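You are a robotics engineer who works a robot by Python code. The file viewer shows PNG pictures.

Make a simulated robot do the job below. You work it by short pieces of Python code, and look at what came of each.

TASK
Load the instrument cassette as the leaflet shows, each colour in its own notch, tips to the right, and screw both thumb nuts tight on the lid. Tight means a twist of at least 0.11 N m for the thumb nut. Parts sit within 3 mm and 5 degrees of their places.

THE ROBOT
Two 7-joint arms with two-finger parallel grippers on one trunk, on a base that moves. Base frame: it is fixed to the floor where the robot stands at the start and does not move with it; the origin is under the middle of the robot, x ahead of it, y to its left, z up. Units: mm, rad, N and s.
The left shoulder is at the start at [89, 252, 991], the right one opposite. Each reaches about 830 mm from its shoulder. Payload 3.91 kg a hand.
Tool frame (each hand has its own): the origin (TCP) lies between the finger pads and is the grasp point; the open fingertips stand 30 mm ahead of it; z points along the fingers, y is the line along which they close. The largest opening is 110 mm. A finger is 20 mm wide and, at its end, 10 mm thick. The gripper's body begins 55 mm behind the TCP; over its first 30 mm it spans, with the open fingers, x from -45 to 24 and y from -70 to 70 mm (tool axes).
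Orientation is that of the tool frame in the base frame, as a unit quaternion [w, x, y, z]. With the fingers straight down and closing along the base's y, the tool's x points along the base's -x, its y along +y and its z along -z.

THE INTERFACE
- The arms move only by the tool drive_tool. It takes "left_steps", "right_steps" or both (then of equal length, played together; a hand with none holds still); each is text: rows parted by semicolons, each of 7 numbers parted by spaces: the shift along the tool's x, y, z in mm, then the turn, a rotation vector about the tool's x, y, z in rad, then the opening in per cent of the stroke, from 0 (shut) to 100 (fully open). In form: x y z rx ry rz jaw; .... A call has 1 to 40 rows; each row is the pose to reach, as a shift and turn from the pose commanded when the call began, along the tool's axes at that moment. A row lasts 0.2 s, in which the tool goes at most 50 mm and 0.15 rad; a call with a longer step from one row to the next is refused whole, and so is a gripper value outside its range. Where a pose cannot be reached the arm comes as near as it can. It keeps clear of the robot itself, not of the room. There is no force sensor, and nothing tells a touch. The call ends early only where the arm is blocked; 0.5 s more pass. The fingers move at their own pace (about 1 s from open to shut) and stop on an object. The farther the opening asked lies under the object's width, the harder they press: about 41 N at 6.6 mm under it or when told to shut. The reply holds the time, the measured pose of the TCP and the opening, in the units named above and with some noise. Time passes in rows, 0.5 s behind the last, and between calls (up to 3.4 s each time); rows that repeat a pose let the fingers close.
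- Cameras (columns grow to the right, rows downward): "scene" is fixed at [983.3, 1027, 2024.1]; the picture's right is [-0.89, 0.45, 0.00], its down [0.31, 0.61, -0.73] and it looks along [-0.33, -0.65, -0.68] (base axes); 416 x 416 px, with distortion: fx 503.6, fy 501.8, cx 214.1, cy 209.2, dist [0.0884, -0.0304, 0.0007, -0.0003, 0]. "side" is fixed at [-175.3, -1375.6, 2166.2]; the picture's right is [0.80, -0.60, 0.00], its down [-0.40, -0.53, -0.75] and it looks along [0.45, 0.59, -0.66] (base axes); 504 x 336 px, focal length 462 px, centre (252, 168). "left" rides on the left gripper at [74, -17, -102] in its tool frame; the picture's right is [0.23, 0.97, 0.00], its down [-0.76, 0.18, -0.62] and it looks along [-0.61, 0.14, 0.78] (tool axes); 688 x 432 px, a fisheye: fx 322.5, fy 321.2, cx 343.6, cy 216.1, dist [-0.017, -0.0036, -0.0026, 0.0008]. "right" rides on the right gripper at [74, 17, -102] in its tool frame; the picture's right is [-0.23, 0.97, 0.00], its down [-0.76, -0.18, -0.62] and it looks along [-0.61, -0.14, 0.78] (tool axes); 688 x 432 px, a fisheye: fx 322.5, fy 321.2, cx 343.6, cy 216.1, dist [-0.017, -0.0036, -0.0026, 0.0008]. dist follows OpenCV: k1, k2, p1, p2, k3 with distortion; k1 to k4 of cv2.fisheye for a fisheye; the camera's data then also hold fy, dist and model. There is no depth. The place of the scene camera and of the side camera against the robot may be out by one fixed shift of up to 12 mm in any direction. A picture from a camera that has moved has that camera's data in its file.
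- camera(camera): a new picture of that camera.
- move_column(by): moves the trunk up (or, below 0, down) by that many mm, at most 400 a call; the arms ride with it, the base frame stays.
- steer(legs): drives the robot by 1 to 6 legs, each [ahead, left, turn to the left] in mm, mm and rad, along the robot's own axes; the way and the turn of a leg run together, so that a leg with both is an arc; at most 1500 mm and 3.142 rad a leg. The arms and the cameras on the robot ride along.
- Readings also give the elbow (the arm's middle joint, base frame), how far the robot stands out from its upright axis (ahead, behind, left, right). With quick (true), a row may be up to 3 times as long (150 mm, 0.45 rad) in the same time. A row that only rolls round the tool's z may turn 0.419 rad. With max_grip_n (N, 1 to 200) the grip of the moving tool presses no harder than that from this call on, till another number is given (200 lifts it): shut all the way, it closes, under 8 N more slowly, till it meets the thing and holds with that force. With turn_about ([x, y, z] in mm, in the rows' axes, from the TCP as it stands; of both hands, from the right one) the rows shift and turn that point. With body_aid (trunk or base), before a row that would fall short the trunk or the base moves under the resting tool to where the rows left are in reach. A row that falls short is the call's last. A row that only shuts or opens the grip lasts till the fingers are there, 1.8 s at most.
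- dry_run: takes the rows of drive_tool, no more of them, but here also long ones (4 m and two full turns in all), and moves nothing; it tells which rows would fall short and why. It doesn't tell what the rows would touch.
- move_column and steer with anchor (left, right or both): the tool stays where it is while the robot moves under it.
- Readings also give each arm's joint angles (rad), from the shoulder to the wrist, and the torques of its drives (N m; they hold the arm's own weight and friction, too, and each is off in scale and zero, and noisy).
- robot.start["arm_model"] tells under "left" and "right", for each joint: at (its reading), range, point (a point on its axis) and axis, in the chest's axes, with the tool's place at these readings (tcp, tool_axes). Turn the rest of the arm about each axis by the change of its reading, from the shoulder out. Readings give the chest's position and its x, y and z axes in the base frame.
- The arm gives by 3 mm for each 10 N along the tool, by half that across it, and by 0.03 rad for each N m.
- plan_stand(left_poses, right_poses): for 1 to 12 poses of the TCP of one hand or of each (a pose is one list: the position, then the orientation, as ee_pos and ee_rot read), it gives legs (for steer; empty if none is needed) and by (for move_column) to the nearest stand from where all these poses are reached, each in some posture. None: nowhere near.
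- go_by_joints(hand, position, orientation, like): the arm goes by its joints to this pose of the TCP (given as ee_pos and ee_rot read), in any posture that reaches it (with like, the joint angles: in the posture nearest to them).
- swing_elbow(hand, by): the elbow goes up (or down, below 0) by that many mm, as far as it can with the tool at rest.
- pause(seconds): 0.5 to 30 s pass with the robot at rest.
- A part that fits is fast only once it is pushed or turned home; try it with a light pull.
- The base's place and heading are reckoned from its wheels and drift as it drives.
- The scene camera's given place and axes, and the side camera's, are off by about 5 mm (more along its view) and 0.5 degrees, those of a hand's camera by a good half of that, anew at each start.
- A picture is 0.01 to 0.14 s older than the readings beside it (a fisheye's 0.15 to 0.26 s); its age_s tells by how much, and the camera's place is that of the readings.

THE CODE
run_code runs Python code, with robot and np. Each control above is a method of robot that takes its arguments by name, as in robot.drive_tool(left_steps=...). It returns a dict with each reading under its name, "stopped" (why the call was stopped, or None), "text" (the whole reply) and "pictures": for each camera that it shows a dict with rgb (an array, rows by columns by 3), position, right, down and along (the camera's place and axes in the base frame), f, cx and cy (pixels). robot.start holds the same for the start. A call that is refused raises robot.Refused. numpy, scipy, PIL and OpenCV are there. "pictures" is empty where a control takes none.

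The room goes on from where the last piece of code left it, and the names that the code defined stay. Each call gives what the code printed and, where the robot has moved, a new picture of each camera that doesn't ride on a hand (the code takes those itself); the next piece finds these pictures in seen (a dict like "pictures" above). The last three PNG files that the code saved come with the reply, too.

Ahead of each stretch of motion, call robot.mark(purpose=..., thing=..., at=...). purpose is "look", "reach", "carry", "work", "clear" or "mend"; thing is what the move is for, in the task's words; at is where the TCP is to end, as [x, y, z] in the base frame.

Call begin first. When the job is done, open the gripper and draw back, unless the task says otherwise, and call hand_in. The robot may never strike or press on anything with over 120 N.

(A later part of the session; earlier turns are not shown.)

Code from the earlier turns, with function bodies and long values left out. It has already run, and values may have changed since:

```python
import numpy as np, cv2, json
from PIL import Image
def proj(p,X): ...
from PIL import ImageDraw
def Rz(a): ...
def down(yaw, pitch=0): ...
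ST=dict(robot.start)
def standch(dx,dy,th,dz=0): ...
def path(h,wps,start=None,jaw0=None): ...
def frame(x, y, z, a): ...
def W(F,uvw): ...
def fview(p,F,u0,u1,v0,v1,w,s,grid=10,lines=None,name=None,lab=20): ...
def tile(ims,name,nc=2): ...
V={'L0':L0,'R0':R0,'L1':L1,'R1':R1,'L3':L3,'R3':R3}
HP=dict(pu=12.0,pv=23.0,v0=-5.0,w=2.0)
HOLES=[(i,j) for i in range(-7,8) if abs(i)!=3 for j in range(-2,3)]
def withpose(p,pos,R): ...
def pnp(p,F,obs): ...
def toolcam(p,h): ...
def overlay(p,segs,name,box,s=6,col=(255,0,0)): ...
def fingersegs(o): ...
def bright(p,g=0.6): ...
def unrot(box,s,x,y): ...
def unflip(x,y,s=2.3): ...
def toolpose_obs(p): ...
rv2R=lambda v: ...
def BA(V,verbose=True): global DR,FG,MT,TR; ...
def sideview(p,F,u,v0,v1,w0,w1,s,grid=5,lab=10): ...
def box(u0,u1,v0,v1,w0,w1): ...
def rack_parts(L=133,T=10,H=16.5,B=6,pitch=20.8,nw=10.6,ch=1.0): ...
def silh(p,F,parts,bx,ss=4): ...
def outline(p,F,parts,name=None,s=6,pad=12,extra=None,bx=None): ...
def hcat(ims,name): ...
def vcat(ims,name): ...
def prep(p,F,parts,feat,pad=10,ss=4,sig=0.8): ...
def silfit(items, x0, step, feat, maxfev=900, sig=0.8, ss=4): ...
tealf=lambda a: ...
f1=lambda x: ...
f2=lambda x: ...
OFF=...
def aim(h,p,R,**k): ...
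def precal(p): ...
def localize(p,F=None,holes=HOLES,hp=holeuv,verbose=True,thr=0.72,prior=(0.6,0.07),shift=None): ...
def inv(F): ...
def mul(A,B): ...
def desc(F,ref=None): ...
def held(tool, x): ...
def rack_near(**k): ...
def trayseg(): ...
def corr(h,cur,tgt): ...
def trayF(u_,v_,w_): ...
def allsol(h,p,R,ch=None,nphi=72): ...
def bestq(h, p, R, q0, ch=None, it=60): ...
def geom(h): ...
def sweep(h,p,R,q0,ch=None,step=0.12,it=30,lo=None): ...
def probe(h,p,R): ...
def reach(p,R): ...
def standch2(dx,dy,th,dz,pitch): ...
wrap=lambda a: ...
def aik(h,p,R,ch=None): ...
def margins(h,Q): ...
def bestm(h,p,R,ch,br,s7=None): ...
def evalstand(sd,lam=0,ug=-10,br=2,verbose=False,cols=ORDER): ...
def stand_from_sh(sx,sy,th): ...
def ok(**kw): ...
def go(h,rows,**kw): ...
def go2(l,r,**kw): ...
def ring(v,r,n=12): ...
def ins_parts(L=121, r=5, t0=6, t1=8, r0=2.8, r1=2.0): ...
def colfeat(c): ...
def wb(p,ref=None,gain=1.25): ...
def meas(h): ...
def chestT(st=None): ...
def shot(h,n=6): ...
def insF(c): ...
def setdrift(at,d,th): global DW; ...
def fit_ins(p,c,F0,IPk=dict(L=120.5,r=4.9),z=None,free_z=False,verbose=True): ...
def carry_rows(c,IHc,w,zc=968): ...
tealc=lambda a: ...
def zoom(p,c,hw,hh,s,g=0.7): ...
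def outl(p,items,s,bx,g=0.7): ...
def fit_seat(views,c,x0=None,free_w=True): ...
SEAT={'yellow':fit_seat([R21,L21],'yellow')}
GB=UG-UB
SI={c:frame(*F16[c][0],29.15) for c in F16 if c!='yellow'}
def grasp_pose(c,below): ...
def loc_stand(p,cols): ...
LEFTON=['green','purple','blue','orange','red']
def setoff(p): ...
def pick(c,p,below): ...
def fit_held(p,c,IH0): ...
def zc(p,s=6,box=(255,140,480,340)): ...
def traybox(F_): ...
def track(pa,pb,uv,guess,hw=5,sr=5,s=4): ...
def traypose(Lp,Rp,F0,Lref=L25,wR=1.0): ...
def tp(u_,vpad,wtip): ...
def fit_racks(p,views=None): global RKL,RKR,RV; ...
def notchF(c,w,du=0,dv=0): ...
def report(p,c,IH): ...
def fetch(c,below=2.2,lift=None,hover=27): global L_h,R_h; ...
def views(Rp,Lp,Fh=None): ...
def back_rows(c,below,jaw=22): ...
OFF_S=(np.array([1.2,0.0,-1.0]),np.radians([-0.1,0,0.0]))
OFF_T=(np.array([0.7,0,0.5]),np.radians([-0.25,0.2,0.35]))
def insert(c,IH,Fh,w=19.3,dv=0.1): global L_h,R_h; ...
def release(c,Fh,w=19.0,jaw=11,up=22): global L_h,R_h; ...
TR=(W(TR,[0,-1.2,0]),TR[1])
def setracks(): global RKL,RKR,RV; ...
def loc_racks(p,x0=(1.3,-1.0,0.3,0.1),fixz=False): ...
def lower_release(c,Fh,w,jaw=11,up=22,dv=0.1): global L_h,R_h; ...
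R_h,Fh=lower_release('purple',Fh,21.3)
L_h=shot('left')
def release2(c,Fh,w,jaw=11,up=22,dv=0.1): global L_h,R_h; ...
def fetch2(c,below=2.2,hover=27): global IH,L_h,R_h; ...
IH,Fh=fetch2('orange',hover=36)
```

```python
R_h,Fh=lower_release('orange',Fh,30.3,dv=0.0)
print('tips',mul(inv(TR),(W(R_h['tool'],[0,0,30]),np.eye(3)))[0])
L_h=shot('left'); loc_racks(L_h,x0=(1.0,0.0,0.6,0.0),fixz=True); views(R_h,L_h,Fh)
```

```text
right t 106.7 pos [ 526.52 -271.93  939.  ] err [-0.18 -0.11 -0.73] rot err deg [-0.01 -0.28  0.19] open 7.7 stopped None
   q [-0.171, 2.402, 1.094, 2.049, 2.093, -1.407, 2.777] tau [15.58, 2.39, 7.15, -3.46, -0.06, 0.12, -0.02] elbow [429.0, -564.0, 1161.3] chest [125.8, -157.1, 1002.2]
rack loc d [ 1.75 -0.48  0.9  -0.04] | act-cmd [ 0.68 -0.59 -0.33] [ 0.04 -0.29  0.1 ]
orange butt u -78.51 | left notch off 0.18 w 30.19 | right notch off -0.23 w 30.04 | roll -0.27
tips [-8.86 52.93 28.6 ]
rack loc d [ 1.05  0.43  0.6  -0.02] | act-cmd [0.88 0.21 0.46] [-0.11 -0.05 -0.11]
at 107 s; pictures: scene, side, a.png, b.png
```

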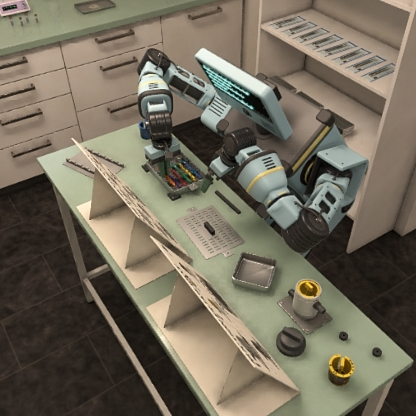

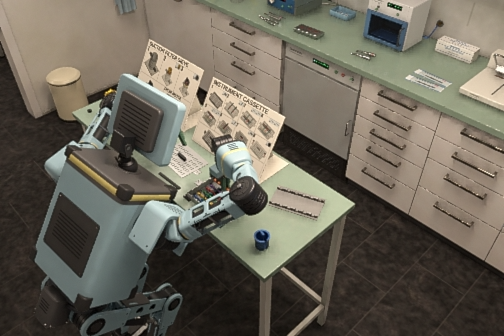

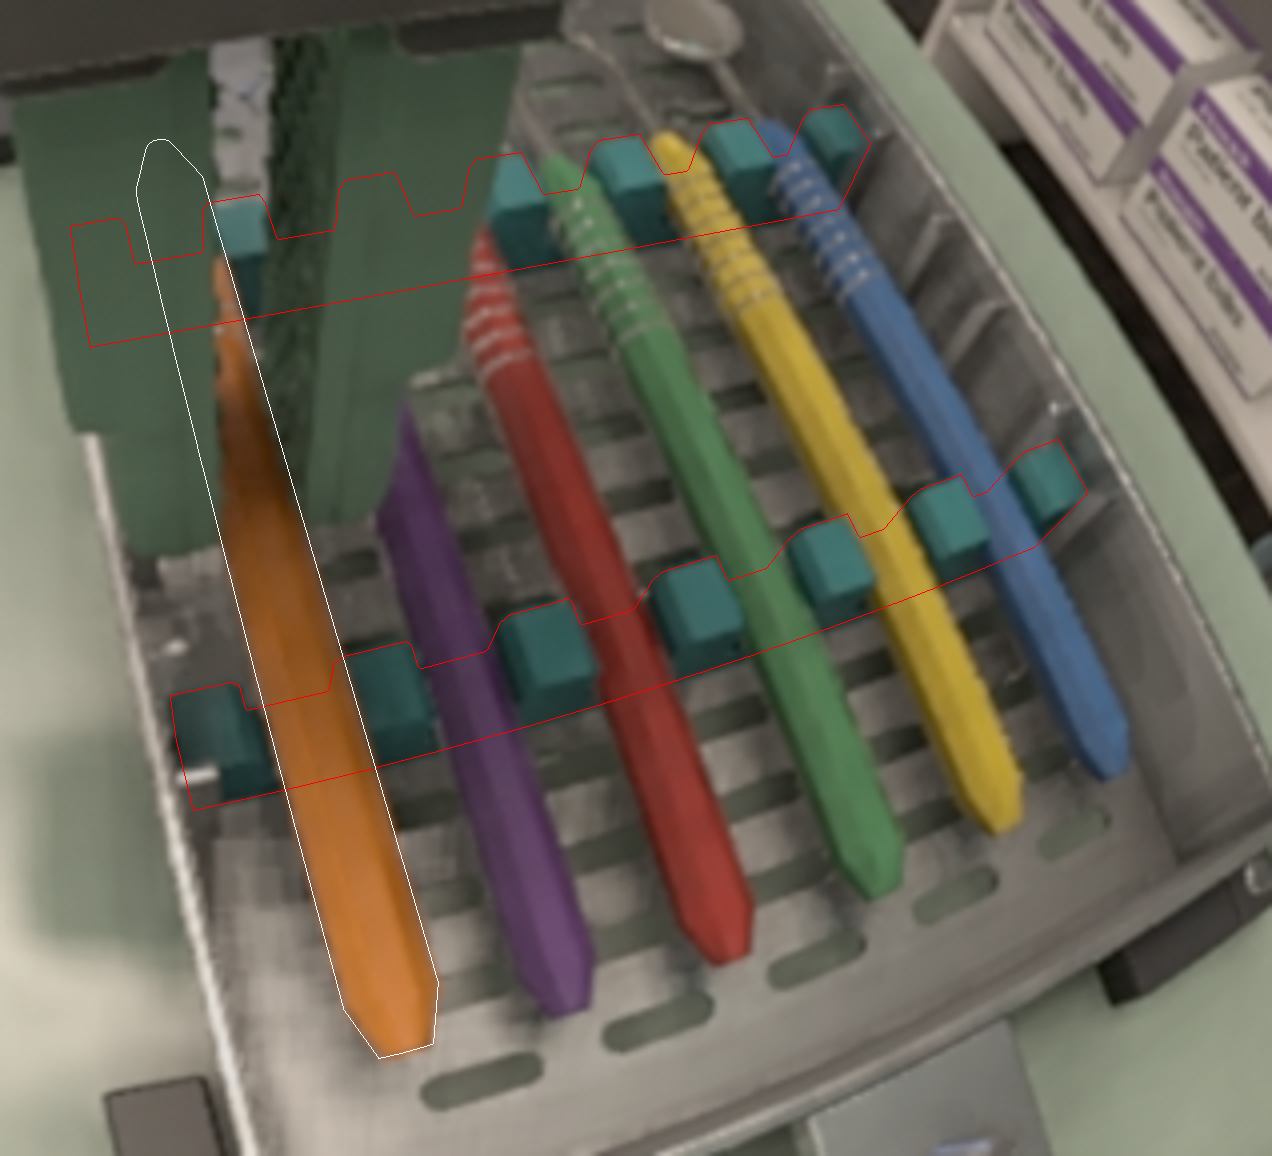

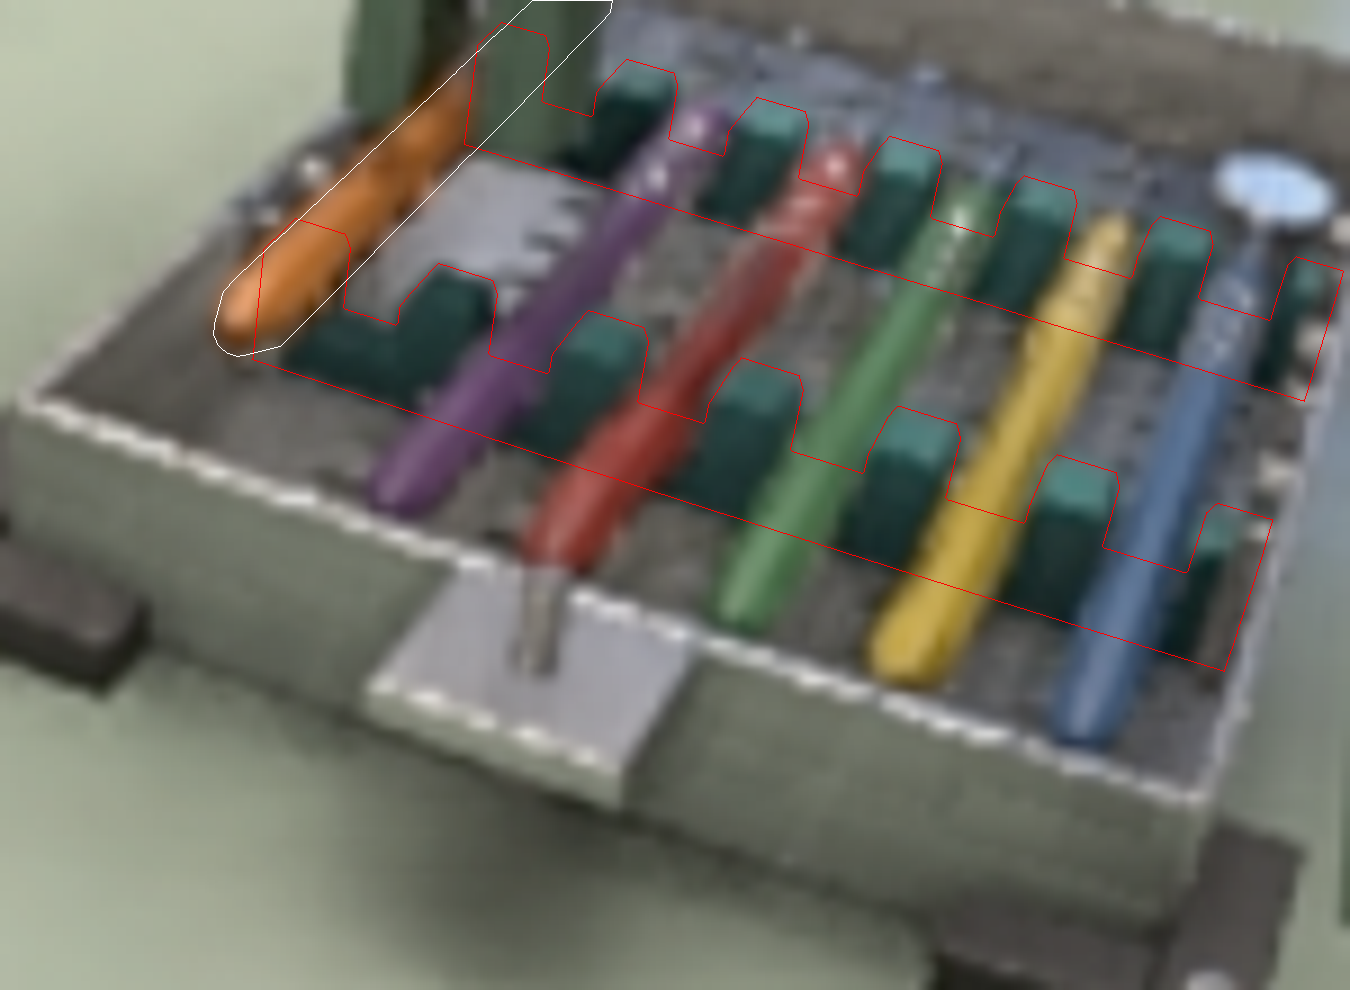

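```python
def release2(c,Fh,w,jaw=11,up=22,dv=0.1):
    global R_h,L_h
    c2=corr('right',Fh,notchF(c,w,dv=dv)); p0=c2[0]
    robot.mark(purpose='clear',thing=c+' instrument',at=[float(v) for v in p0+[0,0,up]])
    go('right',path('right',[dict(p=p0,R=c2[1],n=1,hold=1),dict(jaw=jaw,n=1),dict(p=p0+[0,0,up],n=2,hold=2)]))
    R_h=shot('right'); L_h=shot('left'); loc_racks(R_h); loc_racks(L_h,x0=(1.0,0.0,0.6,0.0),fixz=True)
    SEAT[c]=fit_seat([R_h,L_h],c,free_w=False); views(R_h,L_h,SEAT[c])
release2('orange',Fh,30.8,dv=0.0,up=25)
```

```text
right t 108.3 pos [ 524.93 -271.22  965.5 ] err [-1.78 -0.26  0.1 ] rot err deg [-0.07  0.27  0.35] open 12.1 stopped None
   q [-0.133, 2.419, 1.115, 2.0, 2.157, -1.463, 2.742] tau [14.52, 3.04, 7.09, -4.01, -0.02, 0.0, -0.06] elbow [425.7, -556.5, 1171.6] chest [125.8, -157.1, 1002.2]
rack loc d [ 1.2  -0.35  0.37  0.03] | act-cmd [-0.25  0.57  0.55] [-0.04  0.22  0.34]
rack loc d [0.98 0.44 0.6  0.04] | act-cmd [0.8  0.21 0.46] [-0.11 -0.04 -0.05]
orange butt u -80.03 dv 0.23 w 15.18 yaw -0.69 r 4.86
at 108 s; pictures: scene, side, a.png, b.png
```

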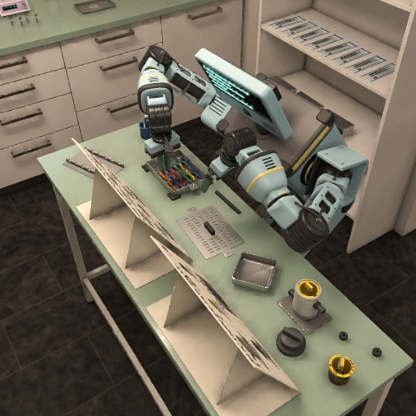

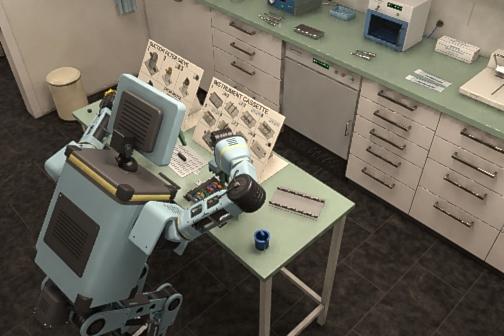

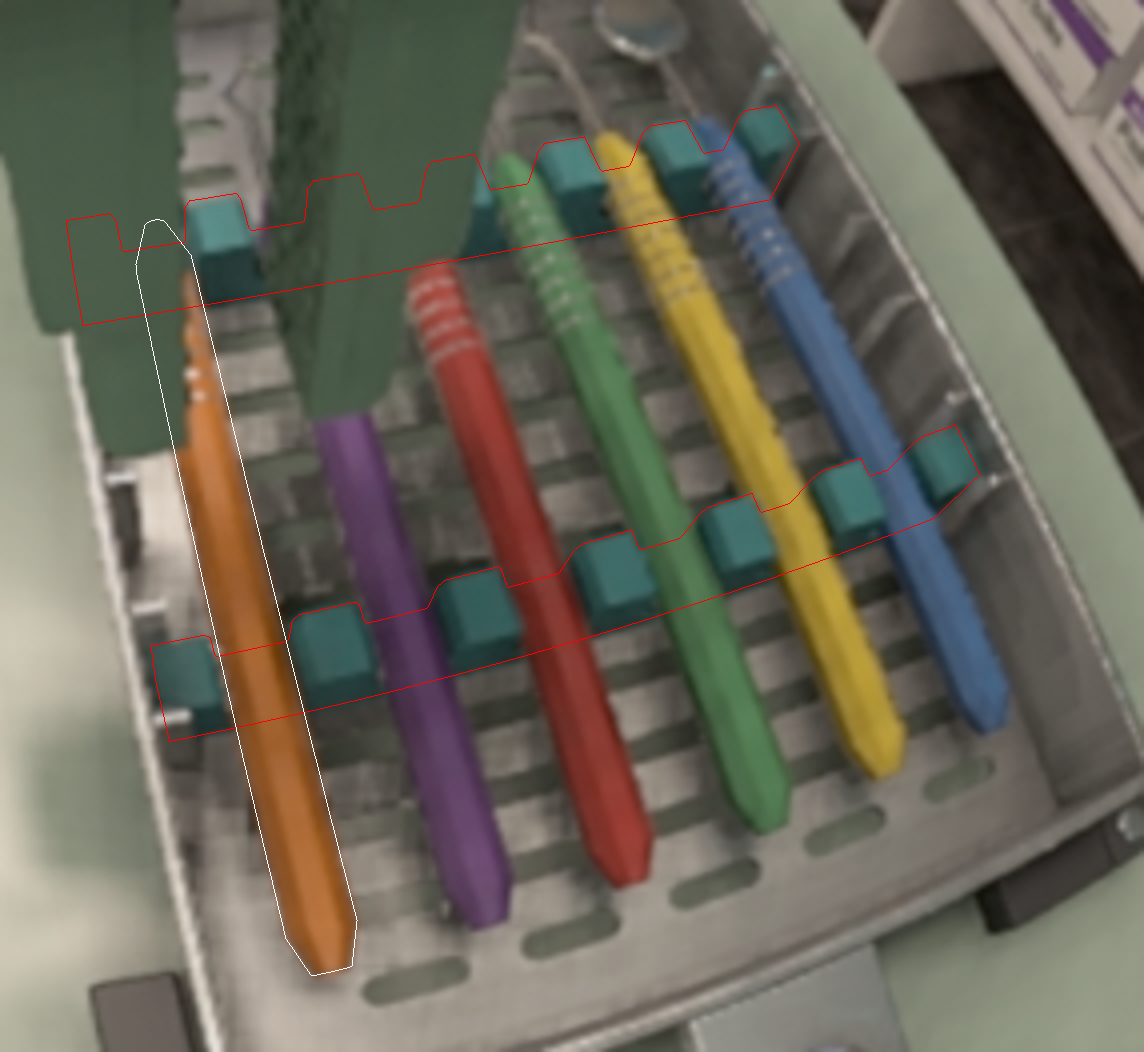

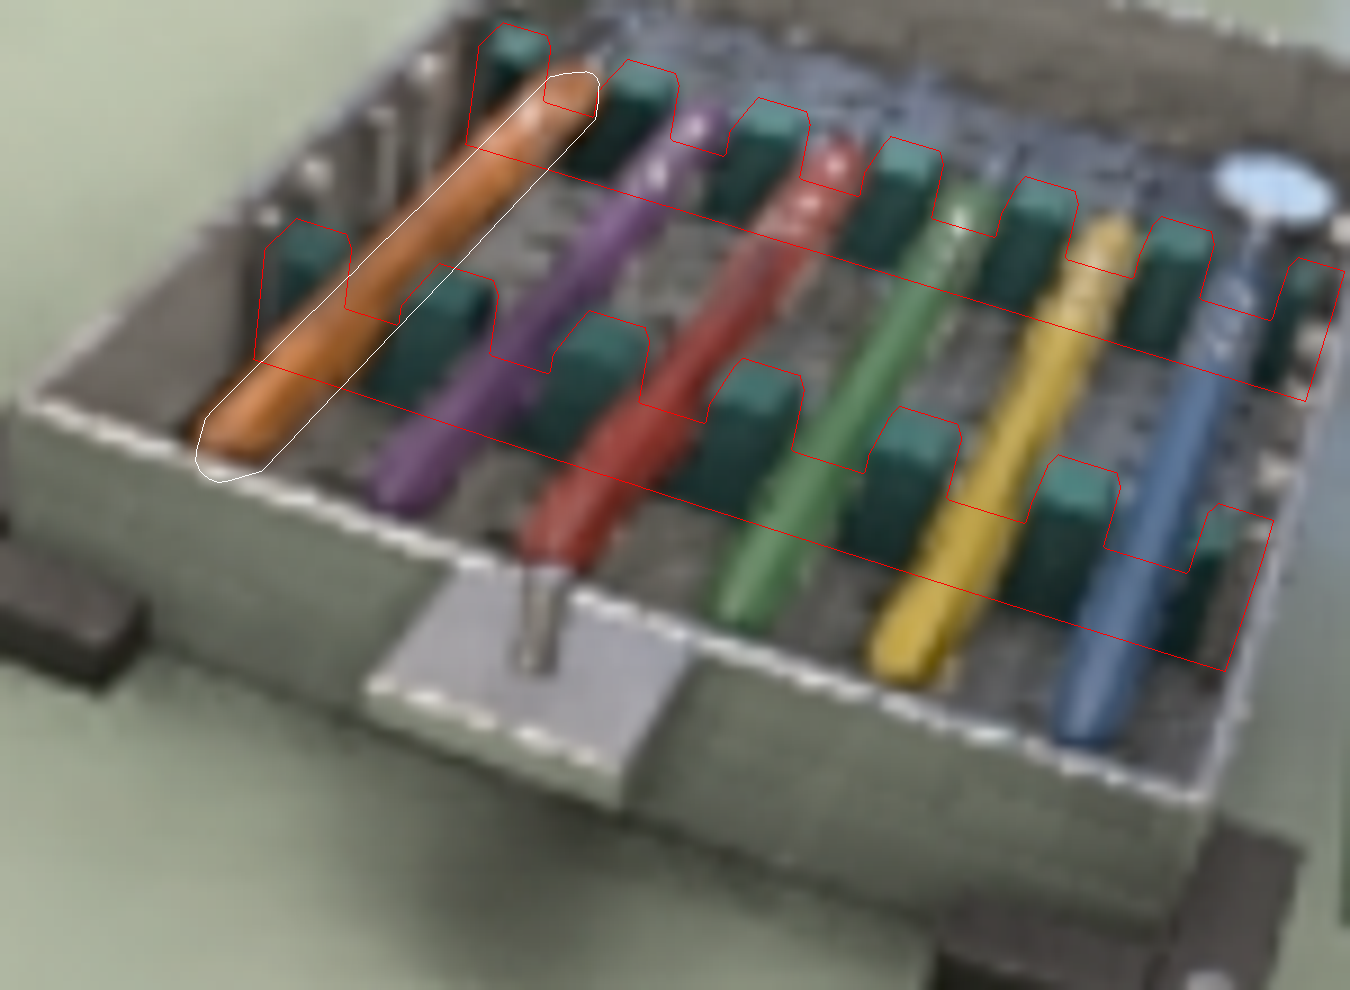

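```python
ch0=chestT()
def ch(dz=0): return (ch0[0]+[0,0,dz],ch0[1])
SL=W(TR,[-112,0.3,30]); SR=W(TR,[112,0.3,30]); print(SL,SR)
T={'bar':([385,-72,915],-82),'barF':([385,-72,915],98),'slot':(W(TR,[0,0.5,50]),7),'lid':([497,15,918],-87),'lidF':([497,15,918],93),'lidpl':(W(TR,[0,0,63]),-83),'lidplF':(W(TR,[0,0,63]),97)}
for h,br in(('right',2),('left',1)):
    for k,(p,y) in T.items():
        out=[]
        for dz in(0,120):
            m,q=bestm(h,p,down(y),ch(dz),br); out.append((round(m,2),None if q is None else np.round(q,2).tolist()))
        print(h,k,out)
def m6(h,p,chh,br,yaw=0):
    r=aik(h,p,down(yaw),chh)
    if r is None: return -1,None
    Q=r[0][br].copy(); q7=Q[:,6].copy(); Q[:,6]=0; m=margins(h,Q); i=m.argmax(); Q[i,6]=q7[i]; return round(m[i],2),np.round(Q[i],2).tolist()
for k,p in dict(n1=[360,521,915],n2=[315,595,915],SL=SL+[0,0,30],SR=SR+[0,0,30]).items():
    print(k,[m6('left',p,ch(dz),1) for dz in(0,120)])
print('R SR',m6('right',SR+[0,0,30],ch(0),2),m6('right',SL+[0,0,30],ch(0),2))
```

```text
[ 462.67 -176.4   910.81] [ 490.06 -398.72  910.81]
right bar [(np.float64(-0.43), [-0.5, 2.99, 1.56, 1.99, 1.99, -1.45, -2.84]), (np.float64(-0.44), [-0.98, 3.01, 1.59, 2.06, 1.54, -1.6, -2.73])]
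right barF [(np.float64(-0.43), [-0.5, 2.99, 1.56, 1.99, 1.99, -1.45, 0.3]), (np.float64(-0.44), [-0.98, 3.01, 1.59, 2.06, 1.54, -1.6, 0.41])]
right slot [(np.float64(0.28), [-0.26, 2.28, 1.26, 2.24, 2.05, -1.49, 1.36]), (np.float64(0.18), [-0.32, 2.37, 0.91, 2.33, 1.77, -1.14, 1.44])]
right lid [(np.float64(-0.63), [-0.65, 3.19, 1.59, 1.39, 1.85, -1.62, -3.12]), (np.float64(-0.61), [-0.95, 3.18, 1.58, 1.46, 1.56, -1.58, -3.07])]
right lidF [(np.float64(-0.63), [-0.65, 3.19, 1.59, 1.39, 1.85, -1.62, 0.03]), (np.float64(-0.61), [-0.95, 3.18, 1.58, 1.46, 1.56, -1.58, 0.08])]
right lidpl [(np.float64(0.18), [0.01, 2.37, 0.99, 2.22, 2.17, -1.34, 2.82]), (np.float64(0.07), [-0.1, 2.49, 0.7, 2.33, 1.91, -0.97, 2.93])]
right lidplF [(np.float64(0.29), [-0.37, 2.27, 1.42, 2.22, 2.04, -1.59, -0.17]), (np.float64(0.18), [-0.28, 2.36, 0.92, 2.33, 1.81, -1.16, -0.14])]
left bar [(np.float64(0.14), [2.25, 0.28, -1.22, 2.16, -1.33, 1.84, -2.86]), (np.float64(0.12), [2.24, 0.33, -1.62, 2.23, -1.57, 1.52, -2.88])]
left barF [(np.float64(0.36), [2.47, 0.34, -1.43, 2.16, -1.23, 1.62, 0.21]), (np.float64(0.29), [2.04, 0.33, -1.45, 2.23, -1.65, 1.72, 0.26])]
left slot [(np.float64(0.05), [2.61, -0.35, -1.57, 1.23, -1.16, 1.57, -1.64]), (np.float64(0.06), [2.23, -0.35, -1.56, 1.32, -1.55, 1.58, -1.55])]
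left lid [(np.float64(0.26), [2.67, 0.5, -1.77, 1.87, -1.18, 1.49, 2.74]), (np.float64(0.25), [2.7, 0.38, -2.17, 1.93, -1.23, 1.07, 2.75])]
left lidF [(np.float64(0.4), [2.53, 0.51, -1.6, 1.87, -1.26, 1.61, -0.36]), (np.float64(0.58), [2.36, 0.51, -1.76, 1.93, -1.48, 1.42, -0.32])]
left lidpl [(np.float64(0.03), [2.84, -0.37, -1.78, 1.21, -0.85, 1.41, 2.95]), (np.float64(-0.02), [2.7, -0.43, -1.97, 1.32, -0.92, 1.16, 3.01])]
left lidplF [(np.float64(0.05), [2.65, -0.35, -1.58, 1.21, -1.12, 1.57, -0.09]), (np.float64(0.06), [2.28, -0.35, -1.57, 1.32, -1.49, 1.56, 0.02])]
n1 [(np.float64(0.44), [2.53, 0.09, 1.58, 1.46, 1.25, 1.57, 1.4]), (np.float64(0.52), [2.43, 0.12, 1.82, 1.52, 1.33, 1.31, 1.37])]
n2 [(np.float64(0.41), [2.53, 0.35, 1.55, 1.21, 1.25, 1.59, 1.38]), (np.float64(0.6), [2.37, 0.36, 1.75, 1.28, 1.35, 1.39, 1.34])]
SL [(np.float64(0.39), [2.55, -0.0, -1.5, 1.64, -1.22, 1.62, -1.67]), (np.float64(0.4), [2.27, 0.0, -1.57, 1.74, -1.51, 1.56, -1.6])]
SR [(-1, None), (np.float64(-0.44), [2.27, -0.84, -1.56, 0.52, -1.52, 1.59, -1.98])]
R SR (np.float64(0.26), [0.47, 2.27, 0.38, 2.25, 2.21, -1.27, 0.97]) (np.float64(-0.05), [-0.53, 2.62, 1.59, 2.07, 1.99, -1.6, 1.75])
at 108 s; pictures: none, as the robot has not moved
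```

```python
def m6s(h,p,chh,br,yaw=0,s3=-1):
    r=aik(h,p,down(yaw),chh)
    if r is None: return -1,None
    Q=r[0][br].copy(); q7=Q[:,6].copy(); Q[:,6]=0; m=margins(h,Q)
    if s3: m=np.where(np.sign(Q[:,2])==s3,m,-1)
    i=m.argmax(); Q[i,6]=q7[i]; return round(float(m[i]),2),np.round(Q[i],2).tolist()
P_={'bar':[385,-72,915],'slot':W(TR,[0,0.5,50]),'lid':[497,15,918],'lidpl':W(TR,[0,0,63]),'SL':SL+[0,0,30],'SR':SR+[0,0,30],'SRh':SR+[0,0,70],'n1':[360,521,915],'n2':[315,595,915]}
print(list(P_))
for x,y,th,dz in[(113,-162,0,0),(113,-175,-10,0),(100,-175,-15,0),(100,-220,-5,0),(100,-220,-10,0),(90,-172,-20,0),(70,-172,-20,0),(100,-250,0,0),(100,-220,-10,80),(110,-230,-5,80)]:
    c=standch(x,y,th,dz); print((x,y,th,dz),[m6s('left',p,c,1)[0] for p in P_.values()],'| any',[m6s('left',P_[k],c,1,s3=0)[0] for k in('n1','n2')])
SC2=robot.camera(camera='scene')['pictures']['scene']; SD2=robot.camera(camera='side')['pictures']['side']
hcat([Image.fromarray(SC2['rgb']).resize((832,832),Image.BICUBIC),Image.fromarray(SD2['rgb']).crop((0,0,416,336)).resize((1030,832),Image.BICUBIC)]).save('a.png')
```

```text
['bar', 'slot', 'lid', 'lidpl', 'SL', 'SR', 'SRh', 'n1', 'n2']
(113, -162, 0, 0) [0.04, 0.28, 0.23, 0.28, 0.39, -0.09, -0.1, -1.0, -1.0] | any [0.41, 0.39]
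(113, -175, -10, 0) [-0.12, 0.42, 0.07, 0.4, 0.32, 0.19, 0.18, -1.0, -1.0] | any [0.39, 0.34]
(100, -175, -15, 0) [-0.16, 0.41, 0.05, 0.39, 0.27, 0.3, 0.29, -1.0, -1.0] | any [0.38, 0.29]
(100, -220, -5, 0) [-0.1, 0.4, 0.17, 0.38, 0.32, 0.22, 0.22, -1.0, -1.0] | any [0.39, 0.33]
(100, -220, -10, 0) [-0.17, 0.41, 0.1, 0.39, 0.25, 0.33, 0.32, -1.0, -1.0] | any [0.37, 0.29]
(90, -172, -20, 0) [-0.2, 0.39, 0.02, 0.38, 0.23, 0.4, 0.33, -1.0, -1.0] | any [0.35, 0.24]
(70, -172, -20, 0) [-0.16, 0.4, 0.08, 0.38, 0.27, 0.4, 0.33, -1.0, -1.0] | any [0.34, 0.25]
(100, -250, 0, 0) [-0.07, 0.4, 0.24, 0.39, 0.34, 0.21, 0.2, -1.0, -1.0] | any [0.4, 0.33]
(100, -220, -10, 80) [-0.27, 0.48, 0.03, 0.49, 0.16, 0.33, 0.33, -1.0, -1.0] | any [0.5, 0.46]
(110, -230, -5, 80) [-0.24, 0.51, 0.06, 0.51, 0.19, 0.25, 0.25, -1.0, -1.0] | any [0.52, 0.47]
Traceback (most recent call last):
  File "code90", line 13, in <module>
    hcat([Image.fromarray(SC2['rgb']).resize((832,832),Image.BICUBIC),Image.fromarray(SD2['rgb']).crop((0,0,416,336)).resize((1030,832),Image.BICUBIC)]).save('a.png')
    ~~~~^^^^^^^^^^^^^^^^^^^^^^^^^^^^^^^^^^^^^^^^^^^^^^^^^^^^^^^^^^^^^^^^^^^^^^^^^^^^^^^^^^^^^^^^^^^^^^^^^^^^^^^^^^^^^^^^^^^^^^^^^^^^^^^^^^^^^^^^^^^^^^^^
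TypeError: hcat() missing 1 required positional argument: 'name'
at 108 s; pictures: none, as the robot has not moved
```

```python
res=[]
for x in(50,70,90,110):
  for y in(-172,-200,-230,-260):
    for th in(11.5,5,0,-5,-10):
      for dz in(0,-60):
        c=standch(x,y,th,dz); ms=[m6s('left',P_[k],c,1)[0] for k in('bar','slot','lid','lidpl','SL','SR','SRh')]; res.append((min(ms),x,y,th,dz,ms))
res.sort(key=lambda r:-r[0])
for r in res[:12]: print(r)
print('bar q',m6s('left',P_['bar'],standch(100,-250,0),1,yaw=-82))
c=standch(80,-230,0)
for k in('n1','n2'):
    r=aik('left',P_[k],down(0),c)
    for br in range(4):
        Q=r[0][br].copy(); Q[:,6]=0; m=margins('left',Q)
        idx=np.where(m>0.05)[0]
        print(k,br,len(idx),[ (np.round(r[0][br][i],2).tolist(),np.round(r[1][i]).tolist(),round(float(m[i]),2)) for i in idx[::max(1,len(idx)//4)]])
```

```text
(0.17, 50, -260, 0, -60, [0.17, 0.31, 0.2, 0.3, 0.28, 0.21, 0.18])
(0.13, 50, -230, -5, -60, [0.13, 0.32, 0.21, 0.29, 0.28, 0.23, 0.2])
(0.11, 50, -172, -10, -60, [0.14, 0.31, 0.21, 0.3, 0.28, 0.15, 0.11])
(0.11, 70, -200, -5, -60, [0.11, 0.33, 0.22, 0.3, 0.3, 0.13, 0.11])
(0.11, 70, -260, 0, -60, [0.11, 0.31, 0.21, 0.3, 0.28, 0.22, 0.2])
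(0.11, 90, -260, 5, -60, [0.13, 0.32, 0.24, 0.29, 0.3, 0.12, 0.11])
(0.1, 50, -200, -10, -60, [0.1, 0.32, 0.19, 0.31, 0.29, 0.25, 0.22])
(0.1, 50, -260, -5, -60, [0.1, 0.31, 0.17, 0.29, 0.27, 0.3, 0.24])
(0.1, 70, -230, 0, -60, [0.14, 0.32, 0.24, 0.29, 0.3, 0.12, 0.1])
(0.09, 50, -200, -5, -60, [0.16, 0.33, 0.22, 0.3, 0.3, 0.12, 0.09])
(0.09, 50, -230, 0, 0, [0.09, 0.41, 0.33, 0.4, 0.39, 0.13, 0.11])
(0.09, 50, -260, 5, 0, [0.14, 0.41, 0.35, 0.39, 0.38, 0.11, 0.09])
bar q (-0.07, [1.99, 0.63, -0.8, 2.58, -1.09, 2.04, -2.57])
n1 0 24 [([2.64, 0.53, 1.5, 1.31, -1.98, -1.52, -1.85], [418.0, 218.0, 1109.0], 0.32), ([2.43, 0.56, 1.35, 1.31, -1.74, -1.71, -1.91], [432.0, 225.0, 1058.0], 0.3), ([2.22, 0.61, 1.22, 1.31, -1.49, -1.91, -1.91], [430.0, 237.0, 1006.0], 0.1), ([2.86, 0.53, 1.64, 1.31, -2.24, -1.35, -1.75], [390.0, 218.0, 1155.0], 0.11)]
n1 1 24 [([2.64, 0.53, 1.5, 1.31, 1.16, 1.52, 1.29], [418.0, 218.0, 1109.0], 0.32), ([2.43, 0.56, 1.35, 1.31, 1.41, 1.71, 1.24], [432.0, 225.0, 1058.0], 0.3), ([2.22, 0.61, 1.22, 1.31, 1.65, 1.91, 1.23], [430.0, 237.0, 1006.0], 0.1), ([2.86, 0.53, 1.64, 1.31, 0.91, 1.35, 1.39], [390.0, 218.0, 1155.0], 0.11)]
n1 2 31 [([2.34, 1.8, -1.29, 1.31, 1.43, -1.96, -0.52], [126.0, 354.0, 993.0], 0.05), ([1.63, 1.9, -0.91, 1.31, 1.71, -1.73, -0.52], [111.0, 346.0, 1053.0], 0.28), ([1.21, 2.04, -0.82, 1.31, 2.0, -1.5, -0.58], [118.0, 329.0, 1113.0], 0.5), ([0.9, 2.19, -0.85, 1.31, 2.3, -1.31, -0.71], [146.0, 307.0, 1165.0], 0.38), ([0.64, 2.32, -0.94, 1.31, 2.65, -1.17, -0.9], [190.0, 282.0, 1202.0], 0.21)]
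n1 3 41 [([2.34, 1.8, -1.29, 1.31, -1.71, 1.96, 2.63], [126.0, 354.0, 993.0], 0.05), ([1.43, 1.96, -0.85, 1.31, -1.31, 1.63, 2.6], [112.0, 339.0, 1080.0], 0.38), ([0.95, 2.17, -0.84, 1.31, -0.88, 1.33, 2.45], [140.0, 311.0, 1158.0], 0.4), ([0.57, 2.36, -0.98, 1.31, -0.38, 1.14, 2.17], [205.0, 275.0, 1208.0], 0.21), ([0.21, 2.51, -1.17, 1.31, 0.19, 1.11, 1.81], [287.0, 243.0, 1216.0], 0.06)]
n2 0 25 [([2.48, 0.86, 1.29, 0.92, -1.67, -1.73, -1.82], [359.0, 294.0, 1052.0], 0.27), ([2.28, 0.91, 1.16, 0.92, -1.39, -1.88, -1.81], [356.0, 302.0, 1017.0], 0.13), ([2.91, 0.82, 1.59, 0.92, -2.28, -1.45, -1.69], [330.0, 287.0, 1123.0], 0.06), ([2.71, 0.83, 1.45, 0.92, -1.99, -1.57, -1.77], [350.0, 289.0, 1093.0], 0.26), ([2.51, 0.85, 1.31, 0.92, -1.72, -1.71, -1.81], [359.0, 293.0, 1058.0], 0.3)]
n2 1 25 [([2.48, 0.86, 1.29, 0.92, 1.47, 1.73, 1.33], [359.0, 294.0, 1052.0], 0.27), ([2.28, 0.91, 1.16, 0.92, 1.75, 1.88, 1.33], [356.0, 302.0, 1017.0], 0.13), ([2.91, 0.82, 1.59, 0.92, 0.86, 1.45, 1.45], [330.0, 287.0, 1123.0], 0.06), ([2.71, 0.83, 1.45, 0.92, 1.15, 1.57, 1.37], [350.0, 289.0, 1093.0], 0.26), ([2.51, 0.85, 1.31, 0.92, 1.42, 1.71, 1.33], [359.0, 293.0, 1058.0], 0.3)]
n2 2 66 [([-0.66, 2.28, -1.85, 0.92, -1.67, -1.73, -1.82], [359.0, 294.0, 1052.0], 0.27), ([1.65, 1.8, -0.84, 0.92, 1.56, -1.79, -0.84], [137.0, 352.0, 1037.0], 0.21), ([0.88, 2.05, -0.87, 0.92, 2.3, -1.44, -0.97], [160.0, 329.0, 1125.0], 0.51), ([-0.07, 2.31, -1.44, 0.92, -2.52, -1.37, -1.6], [308.0, 289.0, 1143.0], 0.25), ([-0.6, 2.29, -1.81, 0.92, -1.76, -1.69, -1.81], [358.0, 292.0, 1064.0], 0.27)]
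n2 3 78 [([-0.66, 2.28, -1.85, 0.92, 1.47, 1.73, 1.33], [359.0, 294.0, 1052.0], 0.27), ([1.46, 1.85, -0.8, 0.92, -1.45, 1.72, 2.3], [135.0, 349.0, 1055.0], 0.29), ([0.66, 2.13, -0.97, 0.92, -0.54, 1.35, 2.06], [186.0, 318.0, 1148.0], 0.43), ([0.03, 2.3, -1.37, 0.92, 0.46, 1.33, 1.6], [292.0, 291.0, 1152.0], 0.27), ([-0.6, 2.29, -1.81, 0.92, 1.38, 1.69, 1.33], [358.0, 292.0, 1064.0], 0.27)]
at 108 s; pictures: none, as the robot has not moved
```

```python
Image.fromarray(bright(L_h,0.8)['rgb']).rotate(180).resize((1376,864),Image.BICUBIC).save('a.png')
print(V.keys()); print(HP,HOLES)
```

```text
dict_keys(['L0', 'R0', 'L1', 'R1', 'L3', 'R3', 'R4', 'L5', 'L10', 'L12', 'L14', 'R8', 'L11'])
{'pu': np.float64(12.008839737870465), 'pv': np.float64(22.991932050356066), 'v0': -5.0, 'w': 2.0} [(-7, -2), (-7, -1), (-7, 0), (-7, 1), (-7, 2), (-6, -2), (-6, -1), (-6, 0), (-6, 1), (-6, 2), (-5, -2), (-5, -1), (-5, 0), (-5, 1), (-5, 2), (-4, -2), (-4, -1), (-4, 0), (-4, 1), (-4, 2), (-2, -2), (-2, -1), (-2, 0), (-2, 1), (-2, 2), (-1, -2), (-1, -1), (-1, 0), (-1, 1), (-1, 2), (0, -2), (0, -1), (0, 0), (0, 1), (0, 2), (1, -2), (1, -1), (1, 0), (1, 1), (1, 2), (2, -2), (2, -1), (2, 0), (2, 1), (2, 2), (4, -2), (4, -1), (4, 0), (4, 1), (4, 2), (5, -2), (5, -1), (5, 0), (5, 1), (5, 2), (6, -2), (6, -1), (6, 0), (6, 1), (6, 2), (7, -2), (7, -1), (7, 0), (7, 1), (7, 2)]
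at 108 s; pictures: a.png
```

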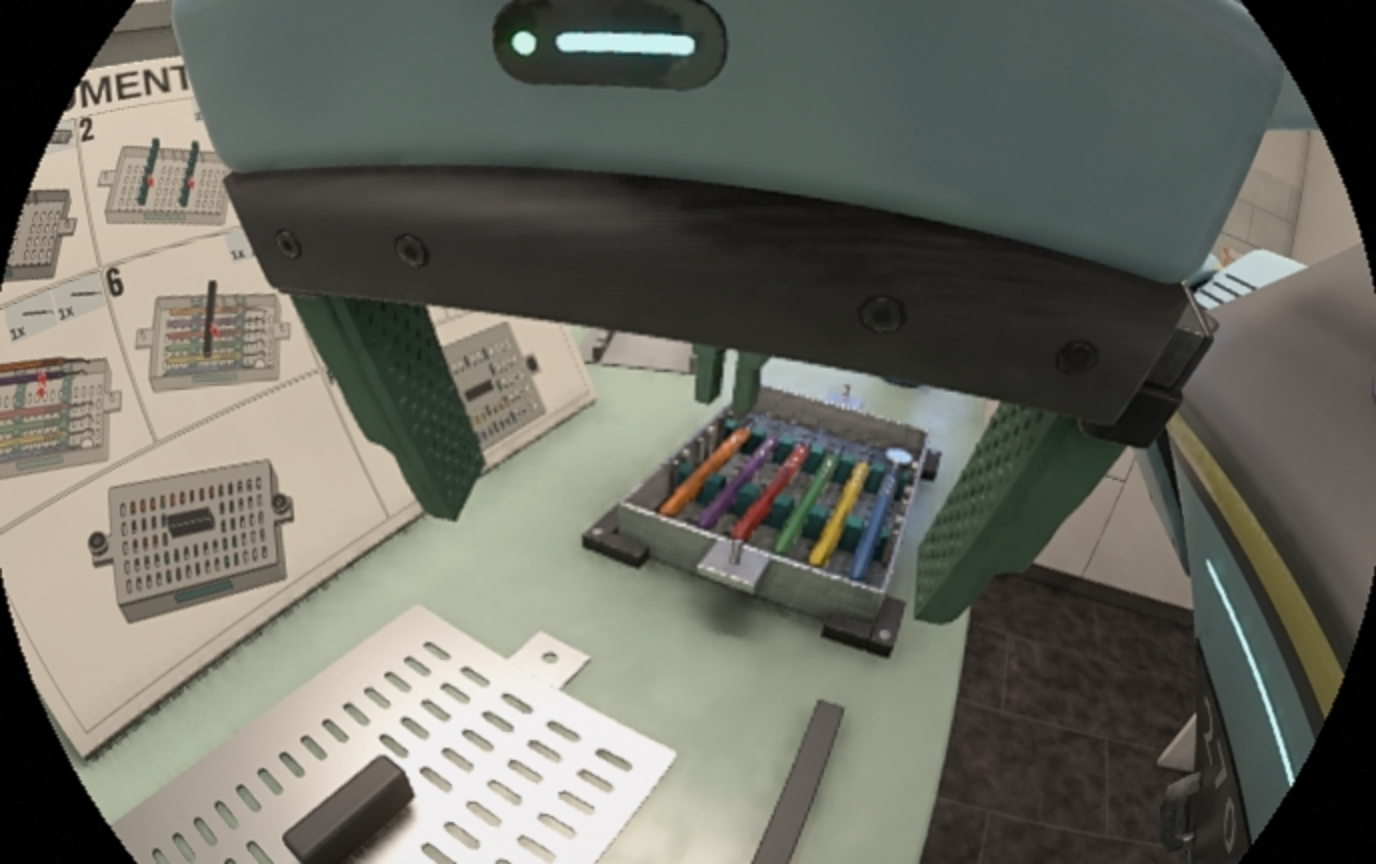

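```python
import re
cands={k:v for k,v in list(globals().items()) if isinstance(v,dict) and 'rgb' in v and re.match(r'^[LR]_?[\dh]+$',k)}
cands.update({'V'+k:v for k,v in V.items()})
BARF=frame(385,-72,880.8,98)
ims=[];keep=[]
for k,p in cands.items():
    c=p.get('cal',p)
    try: uv=proj(c,W(BARF,[[-66,0,4],[66,0,4],[0,0,4]]))
    except Exception as e: continue
    ins=((uv>0)&(uv<[688,432])).all(1)
    d=np.linalg.norm(c['position']-BARF[0])
    if ins.sum()>=2 and d<420 and (c['along']@(BARF[0]-c['position']))>0:
        print(k,'cal' in p,np.round(c['position']),round(d),np.round(uv).tolist()); keep.append(k)
        im=fview(bright(c,0.8),BARF,-85,85,-25,25,4,4); ImageDraw.Draw(im).text((5,180),k,fill=(255,255,0)); ims.append(im)
tile(ims,'a.png',2)
```

```text
L0 True [ 358.  -50. 1263.] 384 [[324.0, -34.0], [315.0, 73.0], [319.0, 19.0]]
L3 True [ 426.   42. 1095.] 246 [[187.0, 4.0], [364.0, 15.0], [271.0, 4.0]]
R5 True [ 401. -315. 1052.] 298 [[663.0, -48.0], [665.0, 108.0], [670.0, 31.0]]
L5 True [ 426.   40. 1094.] 245 [[188.0, 2.0], [366.0, 14.0], [272.0, 3.0]]
R6 True [ 405. -314. 1047.] 294 [[666.0, -52.0], [671.0, 107.0], [676.0, 28.0]]
L6 True [ 426.   40. 1095.] 245 [[189.0, 2.0], [366.0, 15.0], [272.0, 3.0]]
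R7 True [ 404. -315. 1041.] 292 [[672.0, -50.0], [676.0, 111.0], [681.0, 32.0]]
L8 True [ 425.   40. 1096.] 246 [[190.0, 2.0], [366.0, 15.0], [273.0, 3.0]]
R9 True [ 479. -325. 1068.] 329 [[660.0, 134.0], [573.0, 226.0], [620.0, 179.0]]
L12 True [ 403. -279. 1050.] 268 [[651.0, 58.0], [582.0, 203.0], [621.0, 133.0]]
L13 True [ 404. -278. 1040.] 261 [[660.0, 60.0], [588.0, 208.0], [629.0, 137.0]]
L14 True [ 404. -280. 1020.] 251 [[679.0, 72.0], [601.0, 226.0], [646.0, 152.0]]
L15 True [ 372.   42. 1090.] 238 [[213.0, -13.0], [386.0, 47.0], [301.0, 12.0]]
L18 True [ 373.   41. 1090.] 238 [[213.0, -14.0], [386.0, 46.0], [300.0, 11.0]]
L19 True [ 373.   41. 1090.] 238 [[213.0, -14.0], [386.0, 46.0], [300.0, 11.0]]
L20 True [ 373.   41. 1090.] 238 [[213.0, -14.0], [386.0, 46.0], [300.0, 11.0]]
L21 True [ 373.   41. 1090.] 238 [[213.0, -14.0], [386.0, 46.0], [300.0, 11.0]]
L24 True [ 372.   41. 1090.] 238 [[213.0, -14.0], [386.0, 46.0], [301.0, 11.0]]
L25 True [ 372.   41. 1090.] 238 [[213.0, -14.0], [386.0, 46.0], [300.0, 11.0]]
L26 True [ 372.   41. 1089.] 237 [[211.0, -12.0], [385.0, 47.0], [299.0, 12.0]]
L27 False [ 372.   42. 1087.] 237 [[211.0, -9.0], [385.0, 50.0], [299.0, 16.0]]
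L28 True [ 373.   41. 1089.] 238 [[212.0, -14.0], [385.0, 46.0], [300.0, 11.0]]
L_h True [ 372.   42. 1090.] 238 [[212.0, -13.0], [385.0, 47.0], [299.0, 12.0]]
VL0 True [ 358.  -50. 1263.] 384 [[324.0, -34.0], [315.0, 73.0], [319.0, 19.0]]
VL3 True [ 426.   42. 1095.] 246 [[187.0, 4.0], [364.0, 15.0], [271.0, 4.0]]
VL5 True [ 426.   40. 1094.] 245 [[188.0, 2.0], [366.0, 14.0], [272.0, 3.0]]
VL12 True [ 403. -279. 1050.] 268 [[651.0, 58.0], [582.0, 203.0], [621.0, 133.0]]
VL14 True [ 404. -280. 1020.] 251 [[679.0, 72.0], [601.0, 226.0], [646.0, 152.0]]
at 108 s; pictures: none, as the robot has not moved
```

```python
ims=[]
for k in['L0','L3','R6','R9','L12','L14','L25','L_h']:
    c=cands[k]['cal']; im=fview(bright(c,0.7),BARF,-85,85,-25,25,4,4); ImageDraw.Draw(im).text((5,180),k,fill=(255,255,0)); ims.append(im)
tile(ims,'b.png',2)
```

```text
at 108 s; pictures: b.png
```

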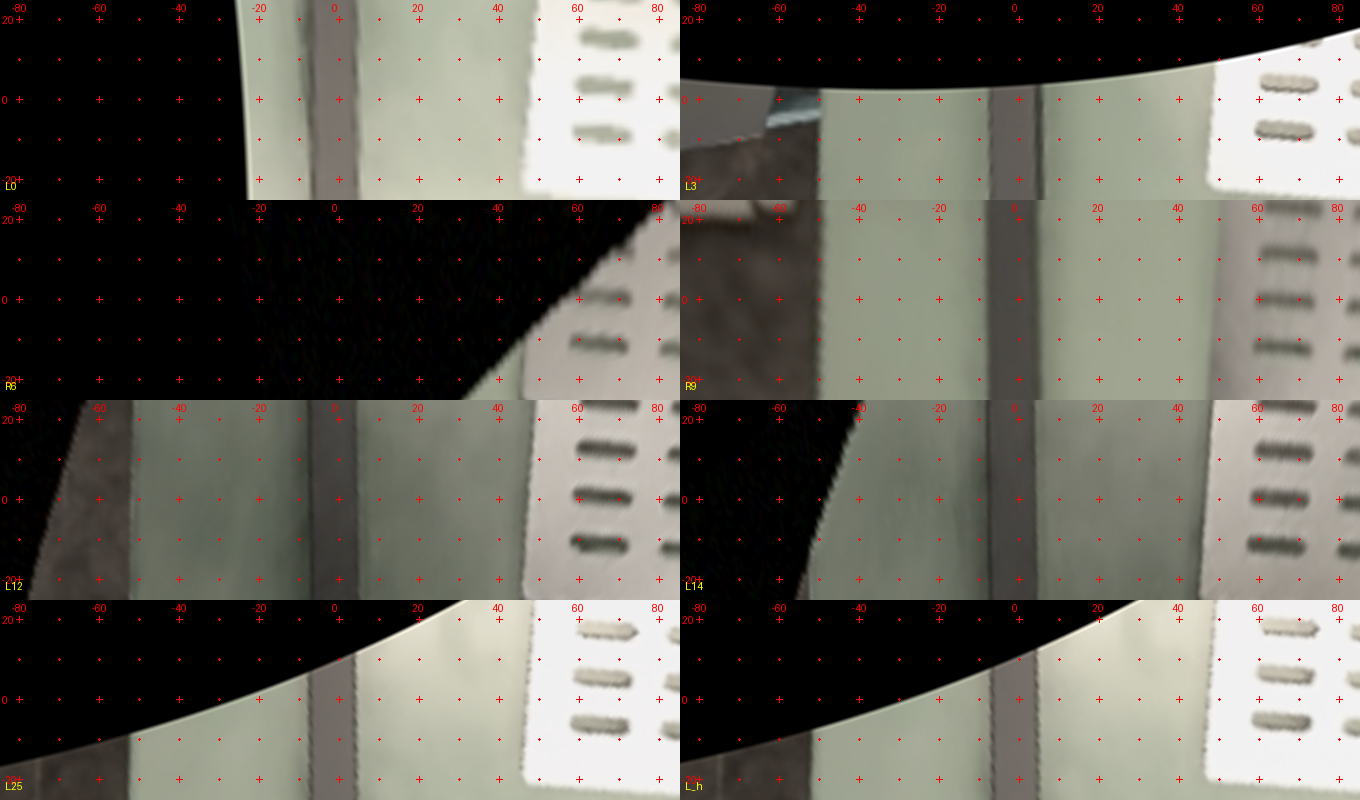

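```python
darkf=lambda a:-np.clip(100*(a[...,1]-0.5*(a[...,0]+a[...,2]))/(a.sum(-1)+30),-0.3,2.5).astype(np.float32)*30-np.clip(a[...,1],0,130)*0.5
vs=[cands[k]['cal'] for k in['L3','R9','L12','L13','L14','L25','L_h']]
def barfn(x): return (W(BARF,[x[0],x[1],0]),BARF[1]@Rz(x[2])),[box(-x[4]/2,x[4]/2,-x[3]/2,x[3]/2,0,x[5])]
xb=silfit([(c,barfn) for c in vs],[-1,0,0,133,12,6],[.7,1.5,.4,2,.6,1.5],darkf,maxfev=500,sig=1.0); print(xb)
ims=[]
for c in vs[1:3]+[vs[4],vs[0],vs[-1]]:
    F_,pp=barfn(xb); uv=proj(c,W(F_,pp[0])); b=np.r_[np.maximum(uv.min(0)-12,0),np.minimum(uv.max(0)+12,[688,432])].astype(int)
    ims.append(outl(c,[(F_,pp,(255,0,0))],5,b))
hcat(ims[:3],'a.png'); hcat(ims[3:],'b.png')
```

```text
[ -1.8   -1.41   0.87 136.99  10.53   4.89]
at 108 s; pictures: a.png, b.png
```

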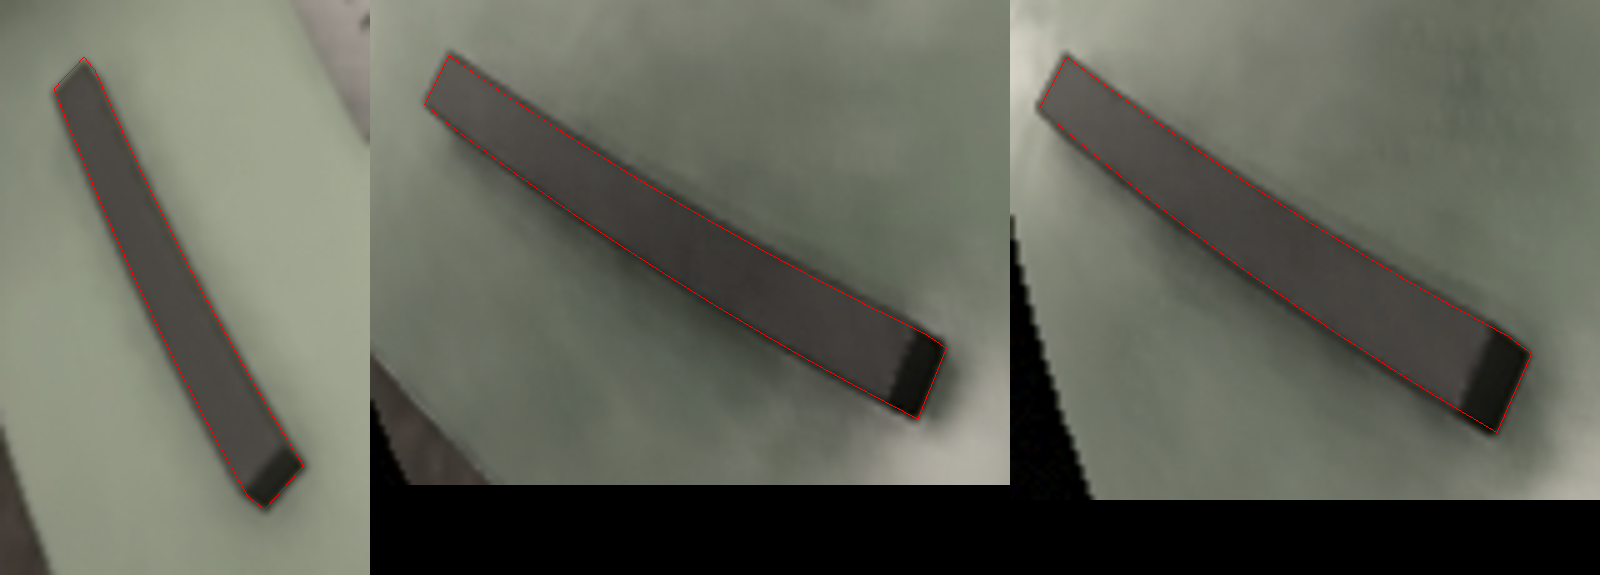

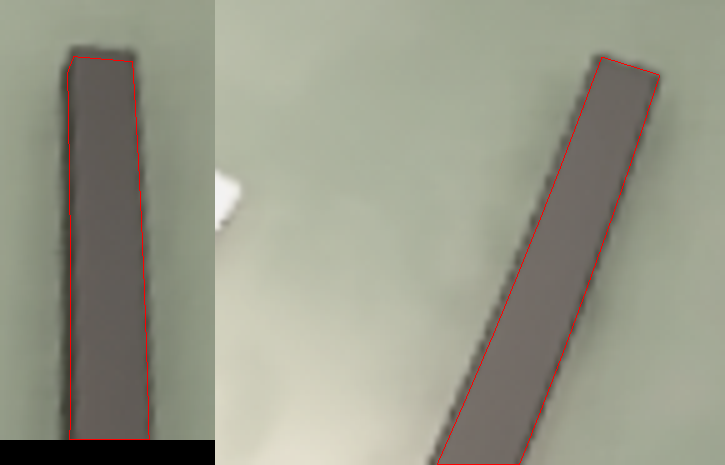

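```python
lum=lambda a:-(0.3*a[...,0]+0.6*a[...,1]+0.1*a[...,2]).astype(np.float32)
xb=silfit([(c,barfn) for c in vs],[-1.2,-1,0.8,134,12,6.5],[.7,1.5,.4,2,.6,1.5],lum,maxfev=600,sig=0.8); print(xb)
for c,k in zip(vs,['L3','R9','L12','L13','L14','L25','L_h']):
    for H in(6,7,8):
        fn=lambda x:barfn([x[0],x[1],x[2],x[3] if k[0]=='R' or k in('L12','L13','L14') else 133,x[4],H])
        print(k,H,silfit([(c,fn)],[-1.2,-1,0.8,134,12],[.7,1.5,.4,2,.6],lum,maxfev=200,sig=0.8),end=' ; ')
    print()
ims=[]
for c in vs[1:3]+[vs[4],vs[0],vs[-1]]:
    F_,pp=barfn(xb); uv=proj(c,W(F_,pp[0])); b=np.r_[np.maximum(uv.min(0)-12,0),np.minimum(uv.max(0)+12,[688,432])].astype(int)
    ims.append(outl(c,[(F_,pp,(255,0,0)),(F_,[box(-xb[4]/2,xb[4]/2,-xb[3]/2,xb[3]/2,xb[5]-.01,xb[5])],(255,255,0))],5,b))
hcat(ims[:3],'a.png'); hcat(ims[3:],'b.png')
```

```text
[ -1.85  -1.35   0.95 137.33  12.21   5.67]
L3 6 [ -1.3   -4.72   0.7  138.83  12.08] ; L3 7 [ -1.18  -4.06   0.71 137.73  11.85] ; L3 8 [ -1.07  -3.21   0.88 136.99  11.55] ; 
R9 6 [ -1.85  -2.73   0.93 135.97  11.79] ; R9 7 [ -1.66  -3.87   0.82 133.34  11.45] ; R9 8 [ -1.49  -1.95   0.85 137.71  11.22] ; 
L12 6 [ -1.72  -1.78   0.84 136.33  12.16] ; L12 7 [ -1.78  -2.72   0.89 134.48  12.04] ; L12 8 [ -1.8   -1.82   0.89 136.65  11.93] ; 
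L13 6 [ -2.16  -0.99   0.92 136.8   12.14] ; L13 7 [ -2.22  -1.94   0.92 134.96  12.09] ; L13 8 [ -2.23  -2.82   0.97 133.09  11.97] ; 
L14 6 [ -2.15  -1.33   0.95 137.14  12.16] ; L14 7 [ -2.23  -2.51   0.98 134.7   11.98] ; L14 8 [ -2.25  -3.46   0.93 132.85  11.89] ; 
L25 6 [ -1.87  -3.99   0.87 141.47  12.32] ; L25 7 [ -1.85  -3.01   0.86 137.17  12.25] ; L25 8 [ -1.82  -2.14   0.83 137.25  12.17] ; 
L_h 6 [ -1.38  -2.78   0.88 136.17  12.32] ; L_h 7 [ -1.35  -2.07   0.88 136.46  12.25] ; L_h 8 [ -1.33  -1.14   0.88 134.96  12.21] ;
at 108 s; pictures: a.png, b.png
```

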